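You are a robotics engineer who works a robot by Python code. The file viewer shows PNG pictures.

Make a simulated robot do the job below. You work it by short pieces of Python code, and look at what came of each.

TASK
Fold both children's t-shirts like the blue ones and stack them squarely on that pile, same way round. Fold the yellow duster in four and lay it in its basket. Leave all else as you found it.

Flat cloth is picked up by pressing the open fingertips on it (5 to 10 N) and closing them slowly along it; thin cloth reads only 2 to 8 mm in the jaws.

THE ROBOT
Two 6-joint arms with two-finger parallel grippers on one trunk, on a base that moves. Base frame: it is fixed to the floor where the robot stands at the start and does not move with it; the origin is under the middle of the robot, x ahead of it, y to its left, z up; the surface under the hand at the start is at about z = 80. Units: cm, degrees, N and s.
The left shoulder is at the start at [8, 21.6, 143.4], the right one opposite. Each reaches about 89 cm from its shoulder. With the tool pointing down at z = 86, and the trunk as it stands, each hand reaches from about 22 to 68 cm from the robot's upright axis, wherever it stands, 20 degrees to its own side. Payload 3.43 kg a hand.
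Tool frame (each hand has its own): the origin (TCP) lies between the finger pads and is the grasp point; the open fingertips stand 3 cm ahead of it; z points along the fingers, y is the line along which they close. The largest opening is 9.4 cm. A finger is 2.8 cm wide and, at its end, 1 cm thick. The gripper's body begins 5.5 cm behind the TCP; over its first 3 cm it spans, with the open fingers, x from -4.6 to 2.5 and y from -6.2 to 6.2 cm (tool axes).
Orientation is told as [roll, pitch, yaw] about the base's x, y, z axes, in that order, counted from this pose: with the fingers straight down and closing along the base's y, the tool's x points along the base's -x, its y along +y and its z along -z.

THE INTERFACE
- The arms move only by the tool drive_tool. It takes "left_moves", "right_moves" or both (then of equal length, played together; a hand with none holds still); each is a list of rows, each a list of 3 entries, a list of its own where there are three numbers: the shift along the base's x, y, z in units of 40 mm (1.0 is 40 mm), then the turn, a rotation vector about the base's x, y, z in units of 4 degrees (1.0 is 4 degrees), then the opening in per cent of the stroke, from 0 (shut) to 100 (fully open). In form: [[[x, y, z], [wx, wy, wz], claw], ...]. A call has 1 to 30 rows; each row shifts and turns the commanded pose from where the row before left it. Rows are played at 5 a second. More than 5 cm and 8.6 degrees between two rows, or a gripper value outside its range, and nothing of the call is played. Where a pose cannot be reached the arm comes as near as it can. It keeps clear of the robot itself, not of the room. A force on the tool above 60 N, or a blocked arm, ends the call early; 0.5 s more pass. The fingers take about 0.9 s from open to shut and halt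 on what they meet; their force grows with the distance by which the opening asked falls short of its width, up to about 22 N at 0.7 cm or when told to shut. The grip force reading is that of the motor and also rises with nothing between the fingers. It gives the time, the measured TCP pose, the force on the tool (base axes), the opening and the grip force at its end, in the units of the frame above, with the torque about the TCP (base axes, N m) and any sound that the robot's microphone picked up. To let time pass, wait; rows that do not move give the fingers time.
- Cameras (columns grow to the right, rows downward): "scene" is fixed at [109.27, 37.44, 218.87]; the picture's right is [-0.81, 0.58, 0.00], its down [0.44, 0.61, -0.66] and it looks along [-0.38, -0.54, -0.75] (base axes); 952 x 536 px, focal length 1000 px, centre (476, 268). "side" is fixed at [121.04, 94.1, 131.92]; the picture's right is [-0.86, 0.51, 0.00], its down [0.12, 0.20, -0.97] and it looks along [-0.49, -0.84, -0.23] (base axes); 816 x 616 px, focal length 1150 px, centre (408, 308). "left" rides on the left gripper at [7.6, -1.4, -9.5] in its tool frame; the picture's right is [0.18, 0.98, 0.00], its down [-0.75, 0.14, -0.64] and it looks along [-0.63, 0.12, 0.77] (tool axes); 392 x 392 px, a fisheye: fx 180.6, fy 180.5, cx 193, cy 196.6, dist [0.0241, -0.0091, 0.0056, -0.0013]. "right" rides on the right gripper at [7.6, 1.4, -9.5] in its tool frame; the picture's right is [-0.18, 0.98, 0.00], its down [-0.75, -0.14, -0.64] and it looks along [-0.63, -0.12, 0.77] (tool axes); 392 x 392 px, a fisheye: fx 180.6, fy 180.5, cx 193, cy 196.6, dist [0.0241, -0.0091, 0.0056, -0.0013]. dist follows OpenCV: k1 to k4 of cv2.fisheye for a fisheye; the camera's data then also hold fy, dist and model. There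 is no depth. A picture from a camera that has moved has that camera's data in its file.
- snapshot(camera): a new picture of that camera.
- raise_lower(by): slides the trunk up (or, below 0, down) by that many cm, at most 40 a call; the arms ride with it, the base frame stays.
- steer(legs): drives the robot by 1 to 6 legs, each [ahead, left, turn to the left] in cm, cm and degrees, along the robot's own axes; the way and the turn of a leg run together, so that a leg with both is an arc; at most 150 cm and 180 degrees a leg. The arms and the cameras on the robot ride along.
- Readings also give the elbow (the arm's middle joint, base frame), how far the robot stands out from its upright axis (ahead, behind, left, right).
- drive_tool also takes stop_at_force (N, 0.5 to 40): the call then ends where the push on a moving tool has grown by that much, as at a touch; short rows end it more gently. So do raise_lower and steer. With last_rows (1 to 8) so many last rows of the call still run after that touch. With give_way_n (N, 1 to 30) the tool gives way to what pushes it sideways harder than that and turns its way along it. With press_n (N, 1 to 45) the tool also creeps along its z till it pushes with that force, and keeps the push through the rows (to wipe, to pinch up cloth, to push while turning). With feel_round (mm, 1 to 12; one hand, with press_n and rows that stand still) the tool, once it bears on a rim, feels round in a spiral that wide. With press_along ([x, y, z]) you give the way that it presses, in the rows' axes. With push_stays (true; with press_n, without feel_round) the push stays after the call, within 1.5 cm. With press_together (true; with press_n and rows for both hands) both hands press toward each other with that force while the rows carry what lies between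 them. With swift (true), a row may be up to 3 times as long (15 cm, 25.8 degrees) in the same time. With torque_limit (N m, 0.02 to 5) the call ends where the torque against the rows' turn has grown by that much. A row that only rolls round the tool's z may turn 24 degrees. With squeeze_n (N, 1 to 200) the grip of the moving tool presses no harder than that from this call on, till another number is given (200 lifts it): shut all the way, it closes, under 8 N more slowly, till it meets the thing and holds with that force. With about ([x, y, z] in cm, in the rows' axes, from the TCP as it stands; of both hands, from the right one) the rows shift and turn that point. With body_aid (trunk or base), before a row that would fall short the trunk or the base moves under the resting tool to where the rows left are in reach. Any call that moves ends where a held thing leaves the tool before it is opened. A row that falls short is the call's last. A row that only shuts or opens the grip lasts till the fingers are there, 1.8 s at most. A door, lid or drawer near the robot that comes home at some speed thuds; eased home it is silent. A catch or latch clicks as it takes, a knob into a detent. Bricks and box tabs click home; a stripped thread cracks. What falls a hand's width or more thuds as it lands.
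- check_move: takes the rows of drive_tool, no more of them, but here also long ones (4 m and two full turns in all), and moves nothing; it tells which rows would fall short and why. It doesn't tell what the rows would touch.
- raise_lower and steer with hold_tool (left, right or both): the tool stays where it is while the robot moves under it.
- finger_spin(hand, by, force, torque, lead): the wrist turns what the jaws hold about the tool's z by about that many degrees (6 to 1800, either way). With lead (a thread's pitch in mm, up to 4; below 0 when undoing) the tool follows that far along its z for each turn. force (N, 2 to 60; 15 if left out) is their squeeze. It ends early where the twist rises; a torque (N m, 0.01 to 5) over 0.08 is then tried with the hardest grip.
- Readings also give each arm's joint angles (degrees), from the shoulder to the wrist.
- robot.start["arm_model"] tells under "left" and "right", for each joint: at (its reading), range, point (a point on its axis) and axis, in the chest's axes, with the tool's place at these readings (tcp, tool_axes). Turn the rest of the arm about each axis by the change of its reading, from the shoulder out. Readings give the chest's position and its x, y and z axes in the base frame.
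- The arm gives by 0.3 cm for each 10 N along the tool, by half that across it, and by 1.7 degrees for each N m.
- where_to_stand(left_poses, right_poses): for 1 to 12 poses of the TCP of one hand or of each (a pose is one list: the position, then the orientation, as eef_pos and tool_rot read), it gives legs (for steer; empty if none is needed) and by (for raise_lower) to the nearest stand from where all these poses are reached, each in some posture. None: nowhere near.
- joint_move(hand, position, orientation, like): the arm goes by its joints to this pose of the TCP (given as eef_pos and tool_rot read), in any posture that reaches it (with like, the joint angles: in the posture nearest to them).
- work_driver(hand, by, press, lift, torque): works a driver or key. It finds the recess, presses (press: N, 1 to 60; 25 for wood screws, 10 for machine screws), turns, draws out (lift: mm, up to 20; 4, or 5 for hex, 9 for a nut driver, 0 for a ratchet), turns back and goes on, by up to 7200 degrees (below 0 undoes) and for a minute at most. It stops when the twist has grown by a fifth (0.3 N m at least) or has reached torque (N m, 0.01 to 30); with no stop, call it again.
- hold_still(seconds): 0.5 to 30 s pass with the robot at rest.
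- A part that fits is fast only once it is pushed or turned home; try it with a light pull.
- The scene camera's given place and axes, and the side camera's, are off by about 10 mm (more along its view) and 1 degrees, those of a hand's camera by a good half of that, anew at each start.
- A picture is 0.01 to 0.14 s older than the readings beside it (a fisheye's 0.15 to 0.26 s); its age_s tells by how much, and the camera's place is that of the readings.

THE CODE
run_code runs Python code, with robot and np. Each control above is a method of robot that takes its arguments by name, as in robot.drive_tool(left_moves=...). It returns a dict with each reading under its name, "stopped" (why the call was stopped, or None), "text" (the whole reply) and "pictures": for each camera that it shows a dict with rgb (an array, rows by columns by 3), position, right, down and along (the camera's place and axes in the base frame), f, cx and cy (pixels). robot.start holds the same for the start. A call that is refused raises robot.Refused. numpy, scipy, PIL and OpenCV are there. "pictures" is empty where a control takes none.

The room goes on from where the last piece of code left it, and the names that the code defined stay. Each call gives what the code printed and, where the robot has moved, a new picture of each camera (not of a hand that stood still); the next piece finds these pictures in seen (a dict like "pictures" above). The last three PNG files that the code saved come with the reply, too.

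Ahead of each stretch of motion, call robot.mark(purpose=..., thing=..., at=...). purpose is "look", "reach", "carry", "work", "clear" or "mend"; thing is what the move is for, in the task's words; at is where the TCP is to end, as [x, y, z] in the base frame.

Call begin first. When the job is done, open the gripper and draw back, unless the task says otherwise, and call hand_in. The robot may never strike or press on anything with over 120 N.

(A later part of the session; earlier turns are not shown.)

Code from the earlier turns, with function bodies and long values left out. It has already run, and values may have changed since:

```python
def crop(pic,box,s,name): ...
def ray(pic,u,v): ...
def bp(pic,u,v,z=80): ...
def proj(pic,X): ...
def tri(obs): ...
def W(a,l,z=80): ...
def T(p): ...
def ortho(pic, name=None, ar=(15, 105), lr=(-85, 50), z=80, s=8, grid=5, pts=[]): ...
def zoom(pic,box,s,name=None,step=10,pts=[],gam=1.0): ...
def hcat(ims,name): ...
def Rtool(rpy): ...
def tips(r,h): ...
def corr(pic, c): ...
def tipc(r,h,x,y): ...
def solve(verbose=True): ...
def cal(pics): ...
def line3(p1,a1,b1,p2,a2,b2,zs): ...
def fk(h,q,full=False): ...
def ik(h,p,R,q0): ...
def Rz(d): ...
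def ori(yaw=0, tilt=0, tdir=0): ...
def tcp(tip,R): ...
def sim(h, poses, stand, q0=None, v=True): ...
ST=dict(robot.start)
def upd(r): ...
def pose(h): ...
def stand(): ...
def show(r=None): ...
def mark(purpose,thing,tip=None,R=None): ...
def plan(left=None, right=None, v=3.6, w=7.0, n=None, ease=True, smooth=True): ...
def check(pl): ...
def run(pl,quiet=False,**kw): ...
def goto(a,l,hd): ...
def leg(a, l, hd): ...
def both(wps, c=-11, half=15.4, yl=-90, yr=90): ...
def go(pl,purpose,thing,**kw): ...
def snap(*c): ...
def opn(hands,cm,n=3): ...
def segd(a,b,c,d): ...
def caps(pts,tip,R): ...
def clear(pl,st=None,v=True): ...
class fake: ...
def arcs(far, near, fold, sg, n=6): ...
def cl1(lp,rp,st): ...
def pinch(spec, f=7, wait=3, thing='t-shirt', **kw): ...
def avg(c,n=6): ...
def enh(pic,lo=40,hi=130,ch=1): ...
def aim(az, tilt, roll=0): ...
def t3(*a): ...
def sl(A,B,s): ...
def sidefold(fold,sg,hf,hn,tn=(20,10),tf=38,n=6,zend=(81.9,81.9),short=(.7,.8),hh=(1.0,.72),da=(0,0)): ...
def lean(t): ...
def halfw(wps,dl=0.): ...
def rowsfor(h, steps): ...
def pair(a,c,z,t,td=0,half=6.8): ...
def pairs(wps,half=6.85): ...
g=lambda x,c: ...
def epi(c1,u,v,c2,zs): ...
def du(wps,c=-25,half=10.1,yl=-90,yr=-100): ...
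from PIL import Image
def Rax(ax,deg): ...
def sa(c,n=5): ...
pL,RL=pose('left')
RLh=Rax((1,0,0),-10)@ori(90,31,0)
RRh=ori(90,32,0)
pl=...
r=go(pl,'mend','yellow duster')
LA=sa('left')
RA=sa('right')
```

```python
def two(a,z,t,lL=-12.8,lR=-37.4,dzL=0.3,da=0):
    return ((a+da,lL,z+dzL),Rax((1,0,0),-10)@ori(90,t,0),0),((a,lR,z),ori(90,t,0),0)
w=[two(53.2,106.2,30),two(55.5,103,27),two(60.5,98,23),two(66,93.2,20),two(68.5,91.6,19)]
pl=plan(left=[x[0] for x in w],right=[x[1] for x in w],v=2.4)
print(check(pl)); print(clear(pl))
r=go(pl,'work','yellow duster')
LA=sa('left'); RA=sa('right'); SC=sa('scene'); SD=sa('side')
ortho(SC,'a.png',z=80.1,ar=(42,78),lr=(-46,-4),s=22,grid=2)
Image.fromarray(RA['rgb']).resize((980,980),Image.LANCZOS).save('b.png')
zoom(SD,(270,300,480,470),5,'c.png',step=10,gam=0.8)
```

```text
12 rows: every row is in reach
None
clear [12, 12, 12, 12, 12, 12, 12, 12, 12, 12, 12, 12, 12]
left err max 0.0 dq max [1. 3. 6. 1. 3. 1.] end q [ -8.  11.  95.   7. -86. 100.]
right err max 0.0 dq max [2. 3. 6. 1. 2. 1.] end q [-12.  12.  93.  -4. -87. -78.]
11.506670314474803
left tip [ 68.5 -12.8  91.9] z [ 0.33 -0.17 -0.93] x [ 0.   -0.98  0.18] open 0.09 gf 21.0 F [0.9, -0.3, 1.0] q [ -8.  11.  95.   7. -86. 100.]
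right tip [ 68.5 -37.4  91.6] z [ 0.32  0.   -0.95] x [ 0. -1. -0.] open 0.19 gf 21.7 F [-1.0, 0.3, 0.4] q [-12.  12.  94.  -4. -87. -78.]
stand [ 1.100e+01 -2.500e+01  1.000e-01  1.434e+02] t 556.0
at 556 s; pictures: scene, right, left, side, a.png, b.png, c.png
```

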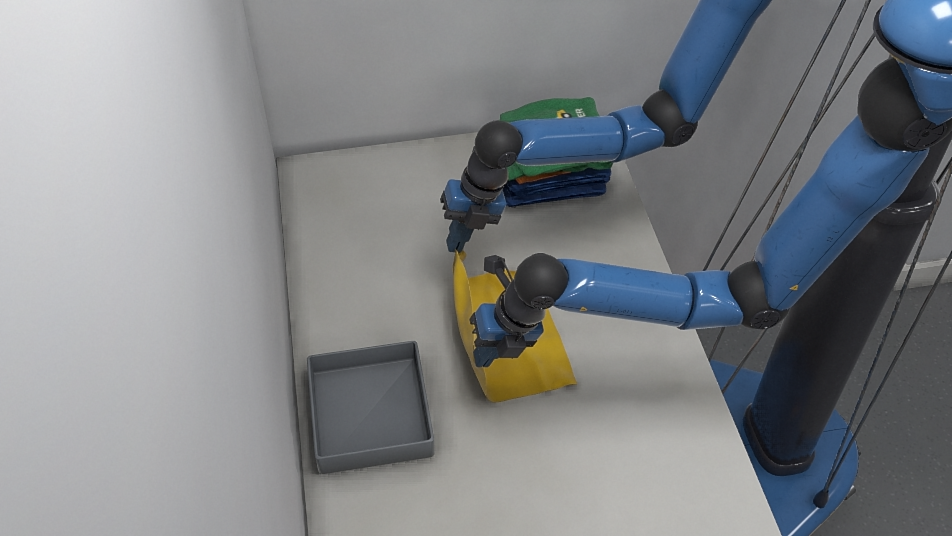

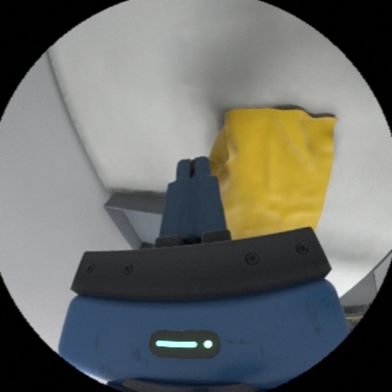

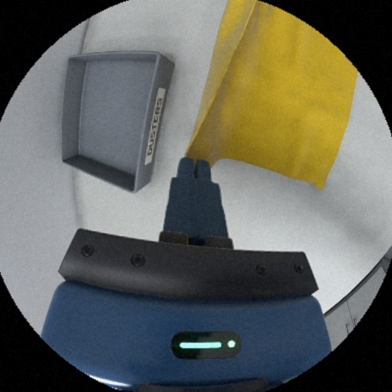

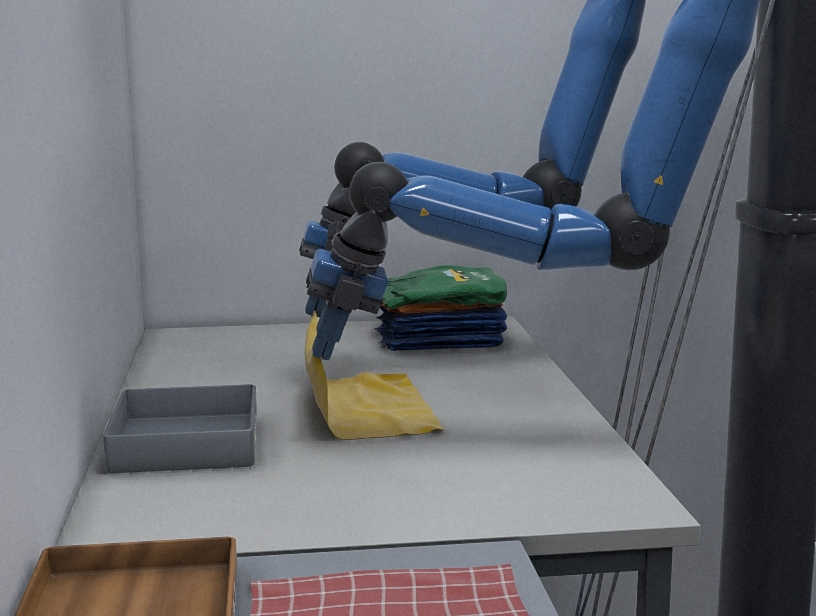

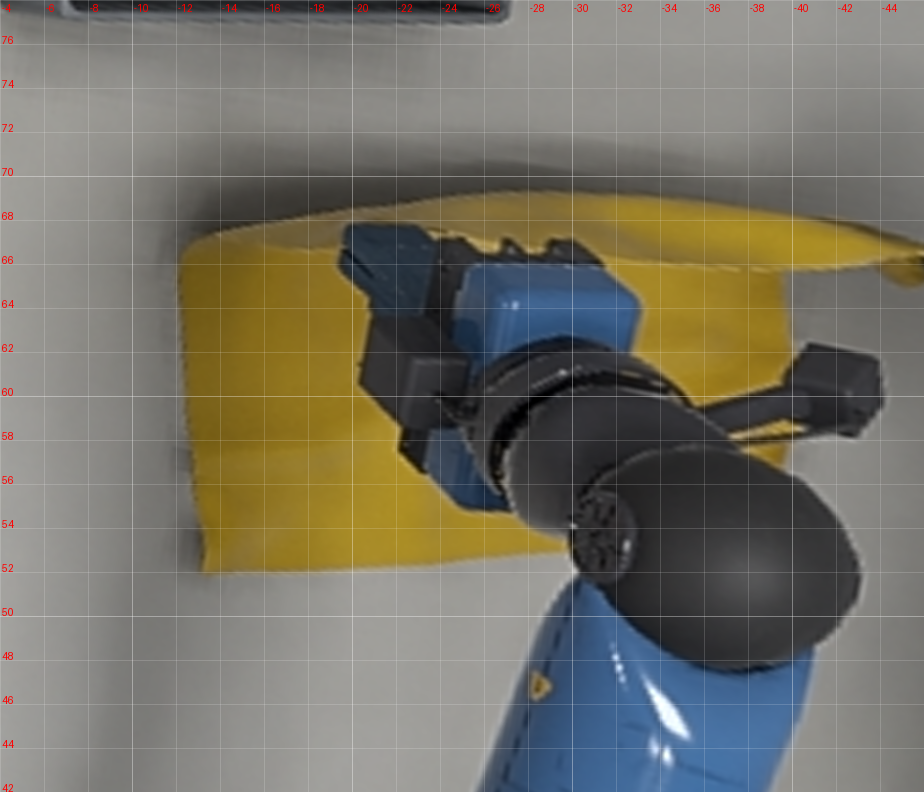

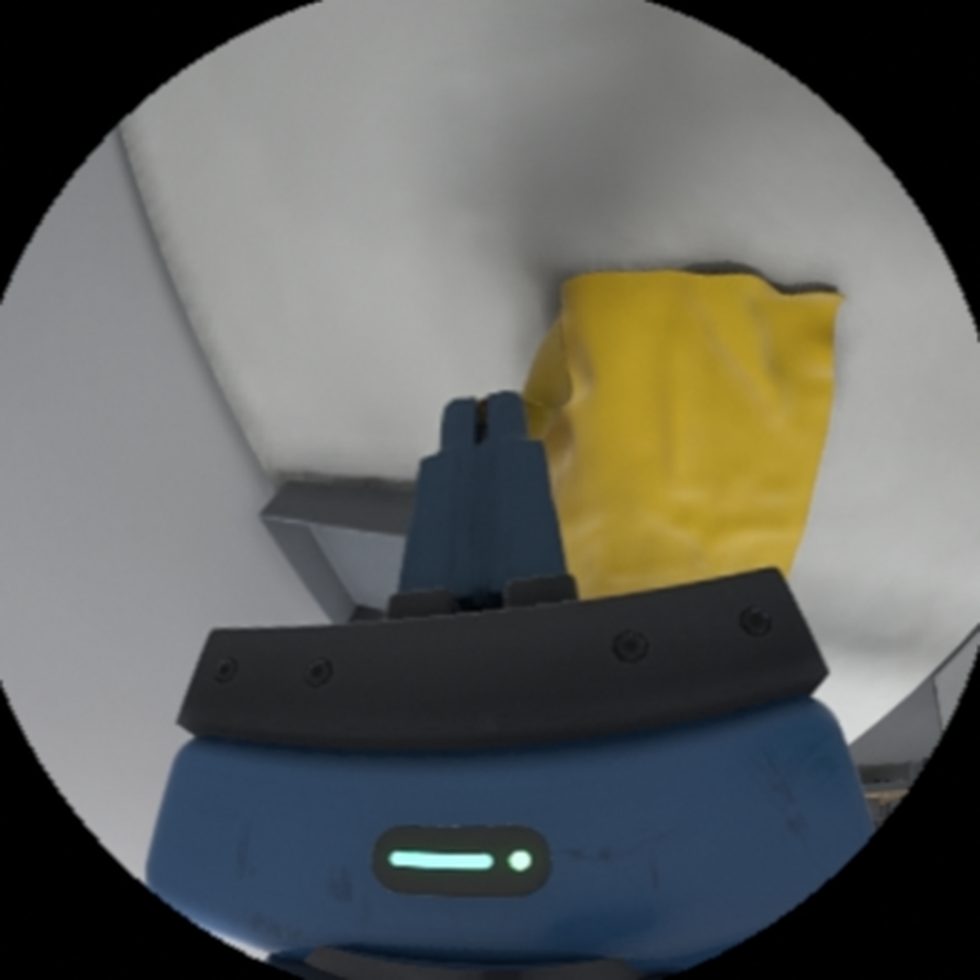

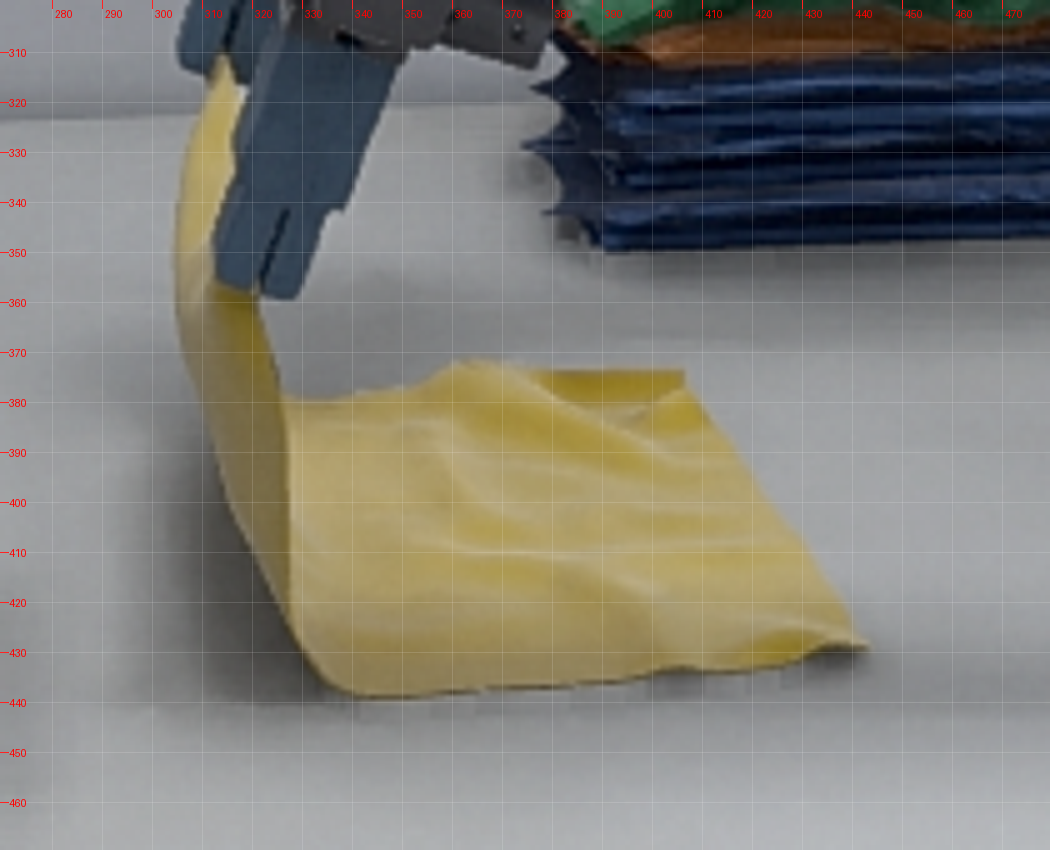

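```python
print('right corner',np.round(T(bp(RA,845/2.5,298/2.5,80.5)),1),'left corner',np.round(T(bp(LA,321,191,80.7)),1), t3((SD,443,429),(SC,576,383)))
kw=dict(lL=-13.0,lR=-37.8,dzL=0.1,da=-1.6)
w=[two(65.5,91.8,24,lL=-12.9,lR=-37.6,da=-0.7),two(61.5,89.6,31,**kw),two(58.6,85.8,37,**kw),two(57.2,82.8,40,**kw)]
pl=plan(left=[x[0] for x in w],right=[x[1] for x in w],v=2.0)
print(check(pl)); print(clear(pl))
r=go(pl,'work','yellow duster')
LA=sa('left'); RA=sa('right'); SC=sa('scene'); SD=sa('side')
ortho(SC,'a.png',z=80.3,ar=(42,78),lr=(-46,-4),s=22,grid=2)
hc=np.hstack([np.array(Image.fromarray(X['rgb']).resize((784,784),Image.LANCZOS)) for X in (LA,RA)]); Image.fromarray(hc).save('b.png')
zoom(SD,(290,330,500,470),5,'c.png',step=10,gam=0.8)
```

```text
right corner [ 53.7 -38.7  80.5] left corner [ 52.1 -12.7  80.7] (array([ 52.1, -13. ,  80.6]), ([array([-0.1,  0.1]), array([ 0.1, -0. ])],))
11 rows: every row is in reach
None
clear [12, 12, 12, 12, 12, 12, 12, 12, 12, 12, 12, 12]
left err max 0.0 dq max [1. 4. 4. 2. 6. 2.] end q [-17. -19. 103.  -5. -42. 113.]
right err max 0.0 dq max [1. 4. 4. 2. 6. 3.] end q [-21. -16. 101. -18. -48. -62.]
12.01687674500059
left tip [ 55.6 -13.   82.9] z [ 0.64 -0.13 -0.75] x [-0.   -0.98  0.17] open 0.09 gf 20.9 F [0.6, -0.5, 2.1] q [-17. -20. 103.  -5. -42. 112.]
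right tip [ 57.2 -37.8  82.8] z [ 0.64 -0.01 -0.77] x [-0.   -1.    0.01] open 0.19 gf 22.2 F [-0.7, 0.4, 3.0] q [-21. -16. 101. -18. -48. -61.]
stand [ 1.100e+01 -2.500e+01  1.000e-01  1.434e+02] t 558.8
at 559 s; pictures: scene, right, left, side, a.png, b.png, c.png
```

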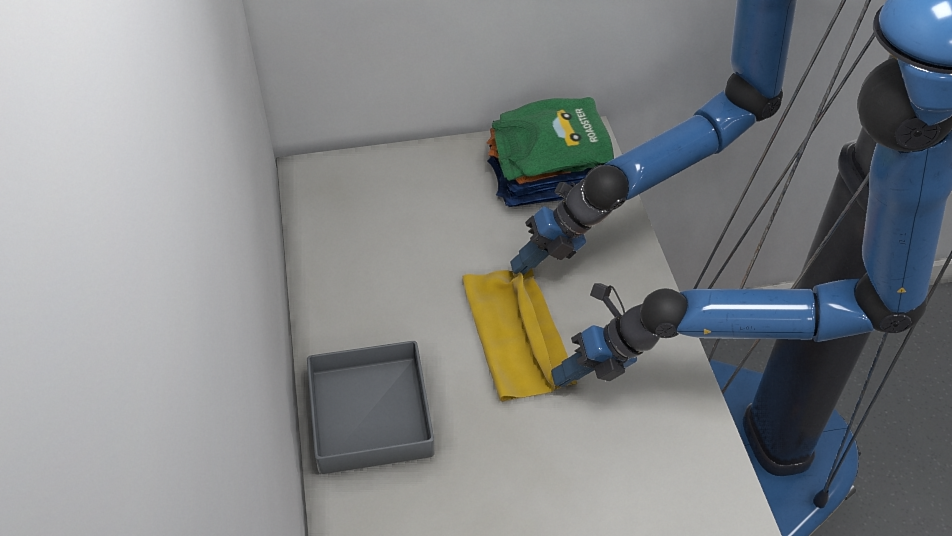

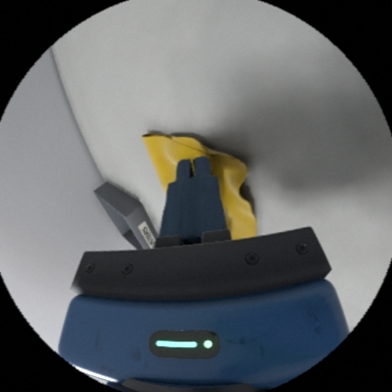

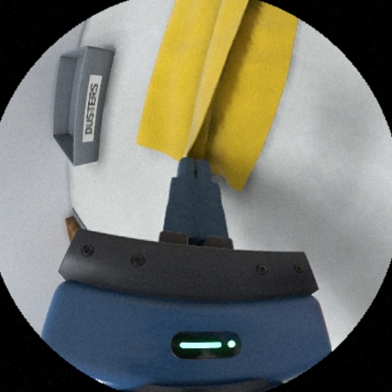

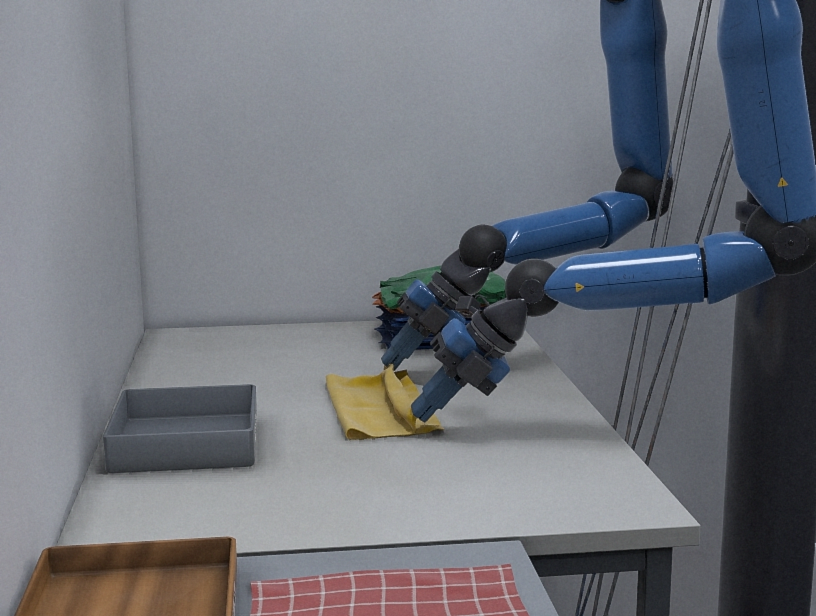

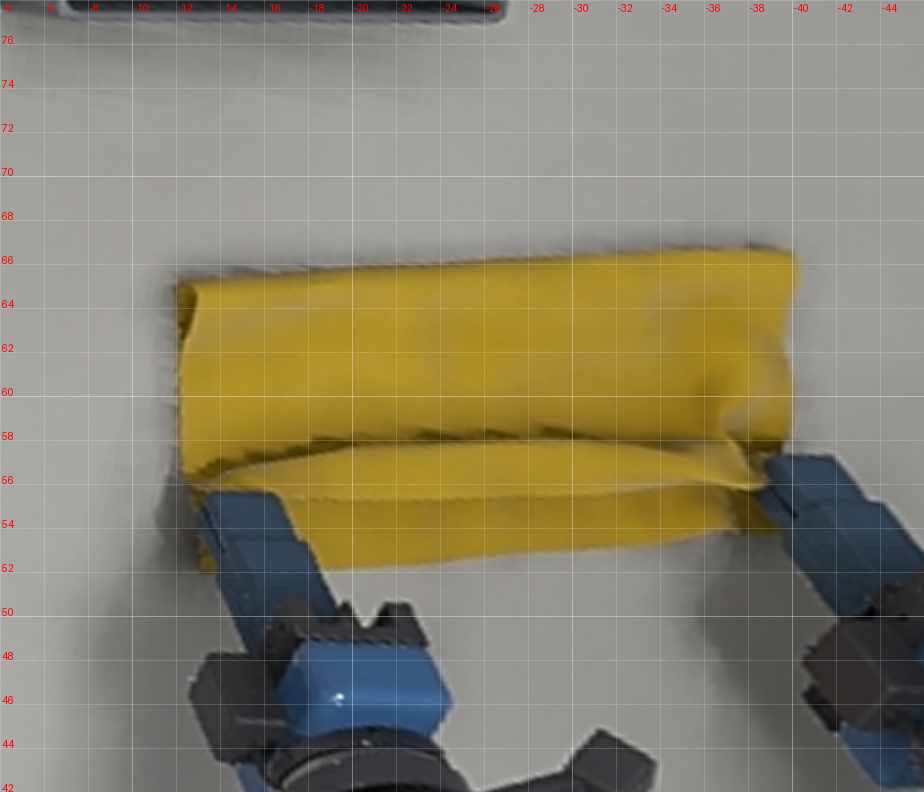

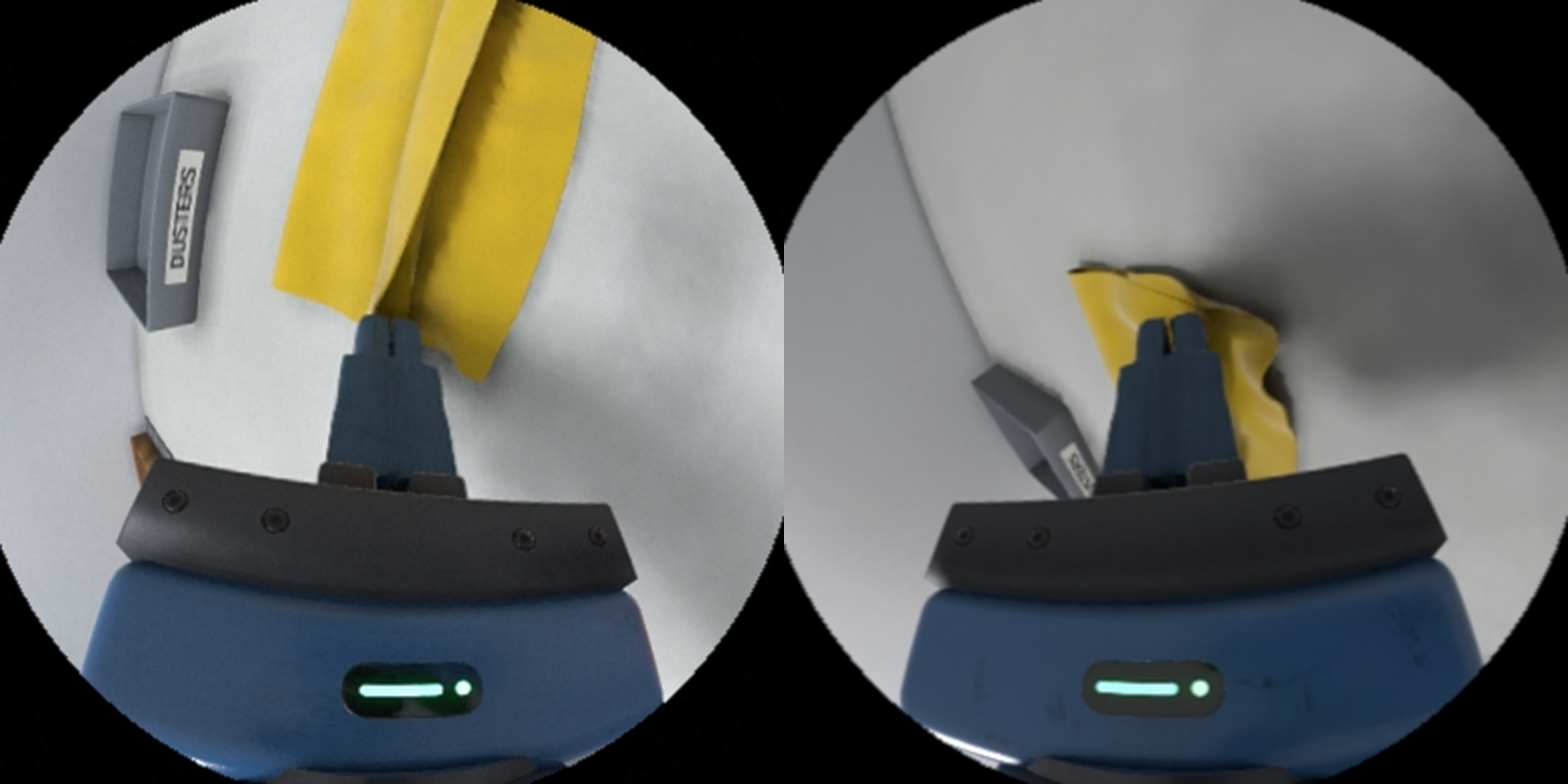

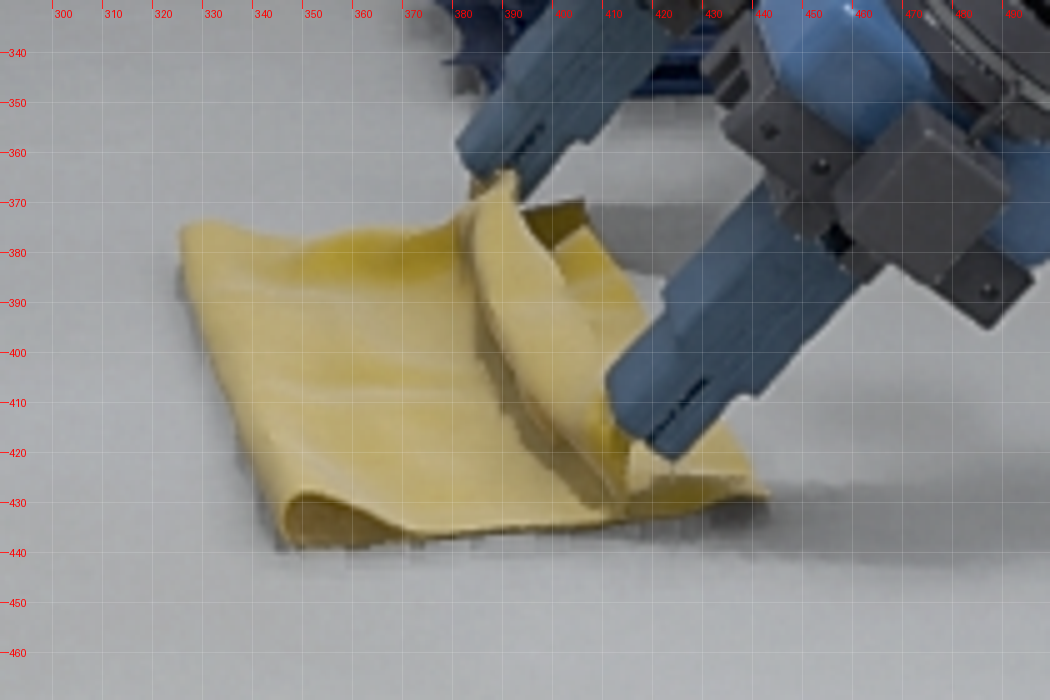

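```python
kw=dict(lL=-12.8,lR=-37.8,dzL=0.15,da=-2.0)
w=[two(56.0,82.3,42,**kw),two(54.9,81.6,44,**kw)]
pl=plan(left=[x[0] for x in w],right=[x[1] for x in w],n=4)
r=go(pl,'work','yellow duster')
LA=sa('left'); RA=sa('right'); SC=sa('scene'); SD=sa('side')
ortho(SC,'a.png',z=80.3,ar=(42,78),lr=(-46,-4),s=22,grid=2)
hc=np.hstack([np.array(Image.fromarray(X['rgb']).resize((784,784),Image.LANCZOS)) for X in (LA,RA)]); Image.fromarray(hc).save('b.png')
zoom(SD,(290,330,500,470),5,'c.png',step=10,gam=0.8)
```

```text
left tip [ 52.8 -12.8  81.7] z [ 0.69 -0.12 -0.71] x [ 0.   -0.99  0.17] open 0.09 gf 21.6 F [-0.2, 0.4, 1.0] q [-20. -24. 102. -12. -34. 122.]
right tip [ 54.9 -37.8  81.6] z [ 0.7   0.   -0.72] x [-0. -1. -0.] open 0.19 gf 21.8 F [0.1, -0.6, 3.2] q [-24. -20.  99. -26. -40. -52.]
stand [ 1.100e+01 -2.500e+01  1.000e-01  1.434e+02] t 560.0
at 560 s; pictures: scene, right, left, side, a.png, b.png, c.png
```

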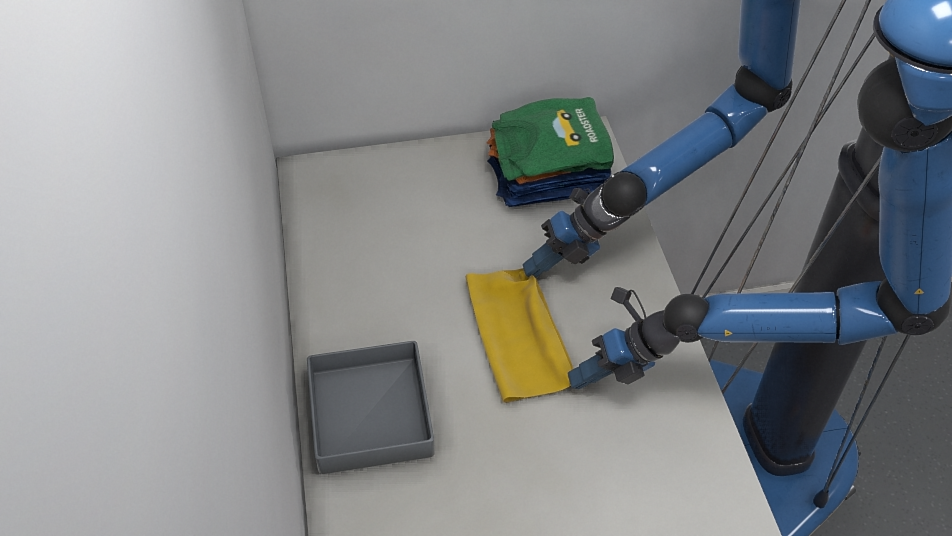

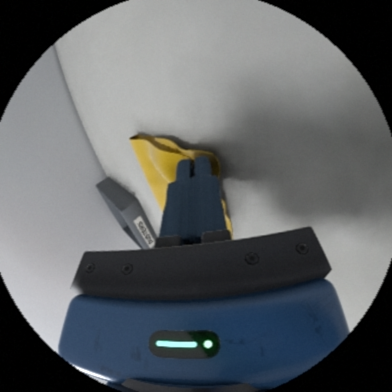

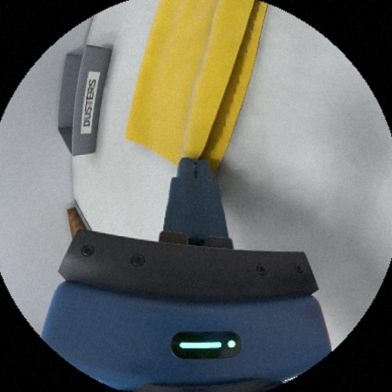

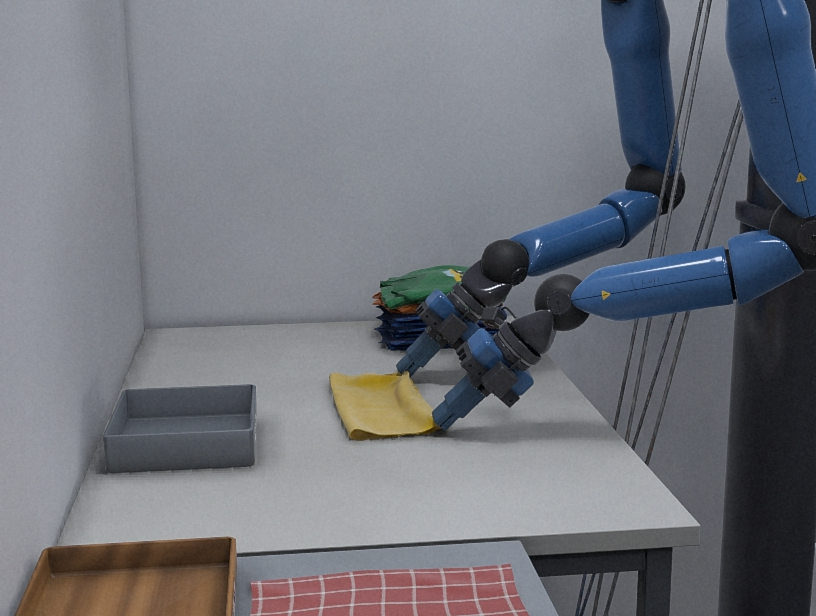

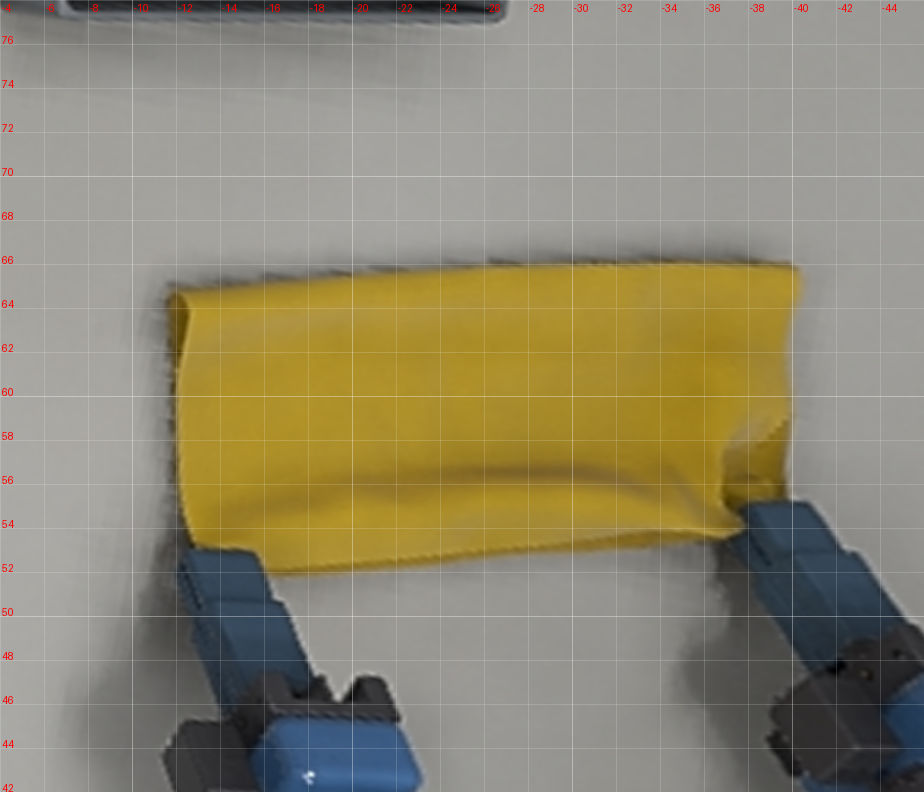

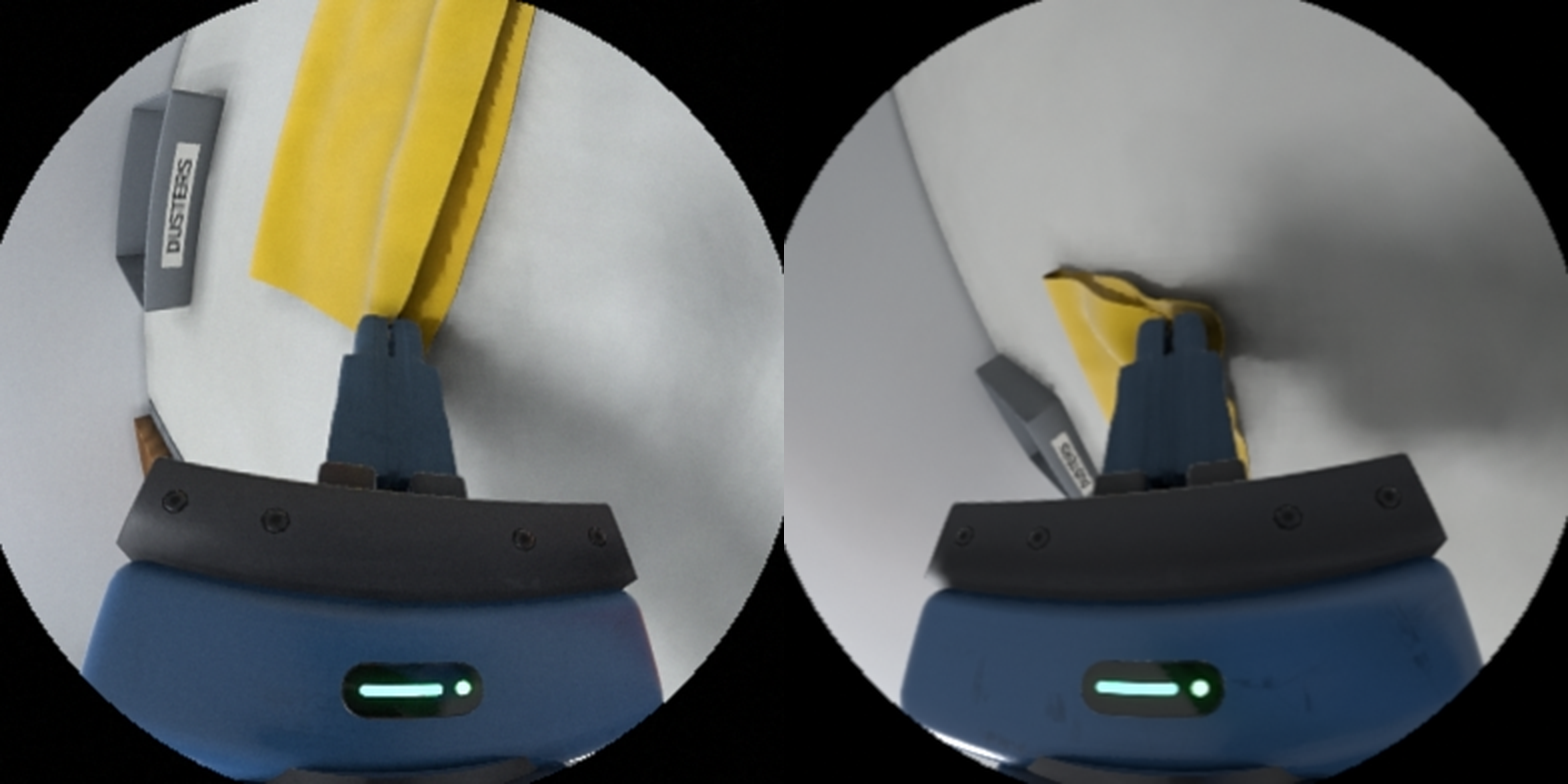

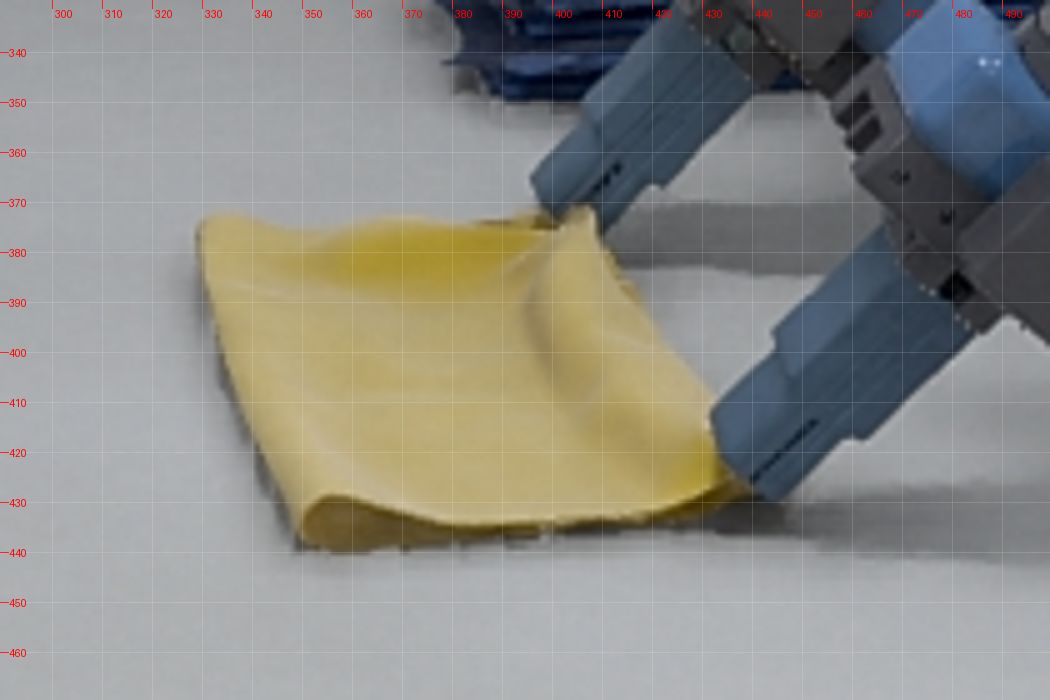

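```python
pL,RL=pose('left'); pR,RR=pose('right')
u=np.array([np.cos(np.radians(44)),0,np.sin(np.radians(44))])*0.7
pl=plan(left=[(pL+u,RL,2.0)],right=[(pR+u,RR,2.0)],n=3)
r=go(pl,'clear','yellow duster',quiet=True)
pL=pL+u;pR=pR+u
pl=plan(left=[(pL+[-1.8,0,1.2],RL,2.2),(pL+[-3,-0.5,5],ori(82,32,0),2.6),((54,-22,91.5),ori(45,16,0),3.6),((59,-35,92),ori(8,4,60),4.4),((59.5,-38.9,91.3),ori(0,2,90),4.4)],
        right=[(pR+[-1.8,0,1.2],RR,2.2),(pR+[-3.5,-1,5],ori(88,36,0),2.6),((47,-44,94),ori(86,28,0),3.0),((44,-50,101),ori(84,26,0),3.0),((43.5,-51.5,102.5),ori(84,26,0),3.0)])
print(check(pl)); c=clear(pl); print(c)
```

```text
18 rows: right hand would fall short: row 16, 17, 18 (row 16: joint 3 at its end (1 is at the shoulder); short by 1.0 cm and 0.0 degrees; no clear posture reaches the last pose from here; it does with the base -7.1 cm ahead and 7.1 to the left; it does with the tool turned by [-27.0, -9.0, -10.0] degrees about the base axes; with body_aid the robot looks for a place from which the rows are in reach)
None
clear [12, 12, 12, 11, 11, 11, 11, 11, 10, 10, 10, 10, 10, 10, 10, 11, 11, 11, 11]
left err max 0.0 dq max [ 2.  5.  8.  2. 10.  7.] end q [-42.  32.  64.  -2. -98.  42.]
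right err max 1.8 dq max [4. 2. 4. 4. 5. 4.] end q [  20.  -27.  147.    9.  -96. -101.]
9.784632502100795
at 561 s; pictures: scene, right, left, side
```

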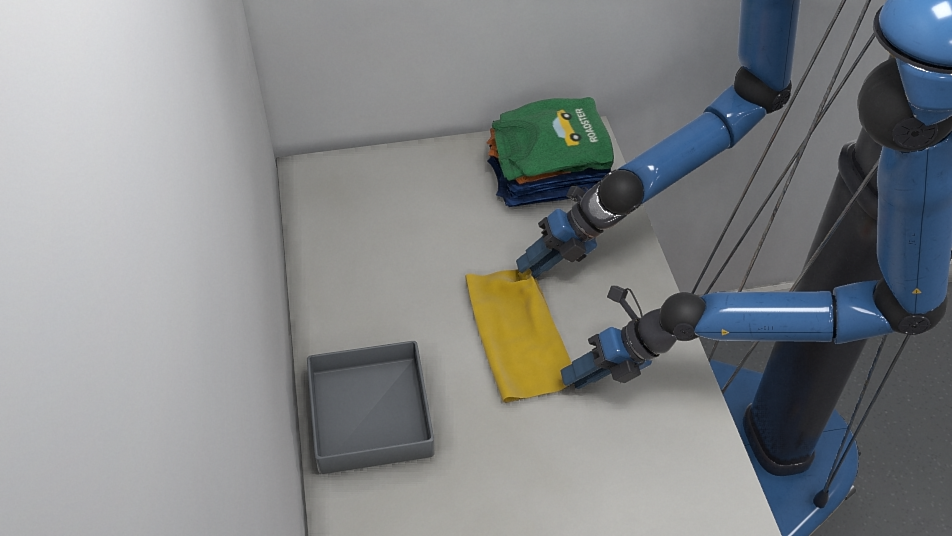

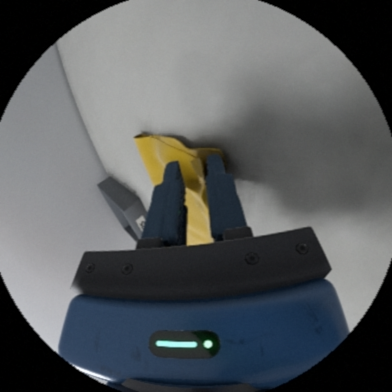

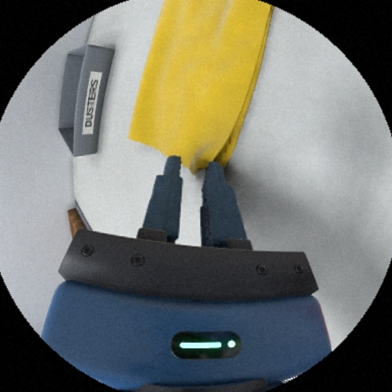

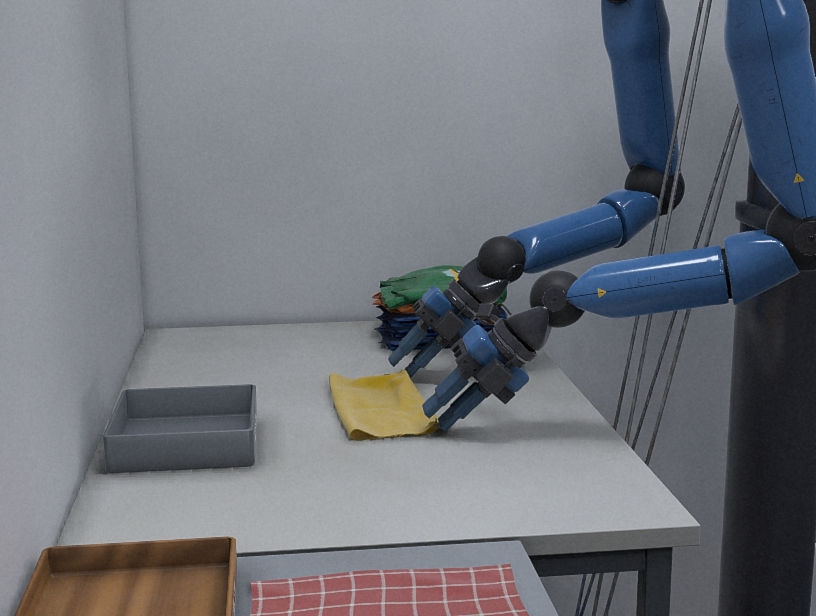

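```python
pL,RL=pose('left'); pR,RR=pose('right')
pl=plan(left=[(pL+[-1.8,0,1.2],RL,2.2),(pL+[-3,-0.5,5],ori(82,32,0),2.6),((54,-22,91.5),ori(45,16,0),3.6),((59,-35,92),ori(8,4,60),4.4),((59.5,-38.9,91.5),ori(0,2,90),4.4)],
        right=[(pR+[-1.8,0,1.2],RR,2.2),(pR+[-3.5,-1,5],ori(88,36,0),2.6),((47.5,-43.5,93),ori(86,28,0),3.0),((45.3,-48,98.5),ori(84,23,0),3.0),((45,-49,100),ori(84,22,0),3.0)])
print(check(pl)); c=clear(pl); print(c)
assert c>4
r=go(pl,'reach','yellow duster',quiet=True)
mark('reach','yellow duster',pose('left')[0]+[0,0,-8],pose('left')[1])
upd(robot.raise_lower(by=-8))
print(pose('left')[0],pose('right')[0],stand())
LA=sa('left'); RA=sa('right'); SC=sa('scene'); SD=sa('side')
ortho(SC,'a.png',z=80.3,ar=(42,78),lr=(-46,-4),s=22,grid=2)
ortho(LA,'b.png',z=80.4,ar=(48,70),lr=(-46,-22),s=36,grid=1)
Image.fromarray(LA['rgb']).resize((980,980),Image.LANCZOS).save('c.png')
```

```text
18 rows: every row is in reach
None
clear [12, 12, 12, 11, 11, 11, 11, 11, 10, 10, 9, 9, 9, 8, 8, 8, 8, 8, 8]
left err max 0.0 dq max [ 2.  5.  8.  2. 10.  7.] end q [-42.  32.  65.  -2. -98.  42.]
right err max 0.0 dq max [3. 2. 4. 4. 5. 4.] end q [  8. -25. 145.   3. -98. -91.]
7.562316277218055
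[ 59.48255279 -38.82549183  83.52148489] [ 45.00799417 -48.95536469  92.0446259 ] (np.float64(10.985527090760044), np.float64(-24.992810857088028), np.float64(0.13335314590862427), np.float64(135.35))
at 566 s; pictures: scene, right, left, side, a.png, b.png, c.png
```

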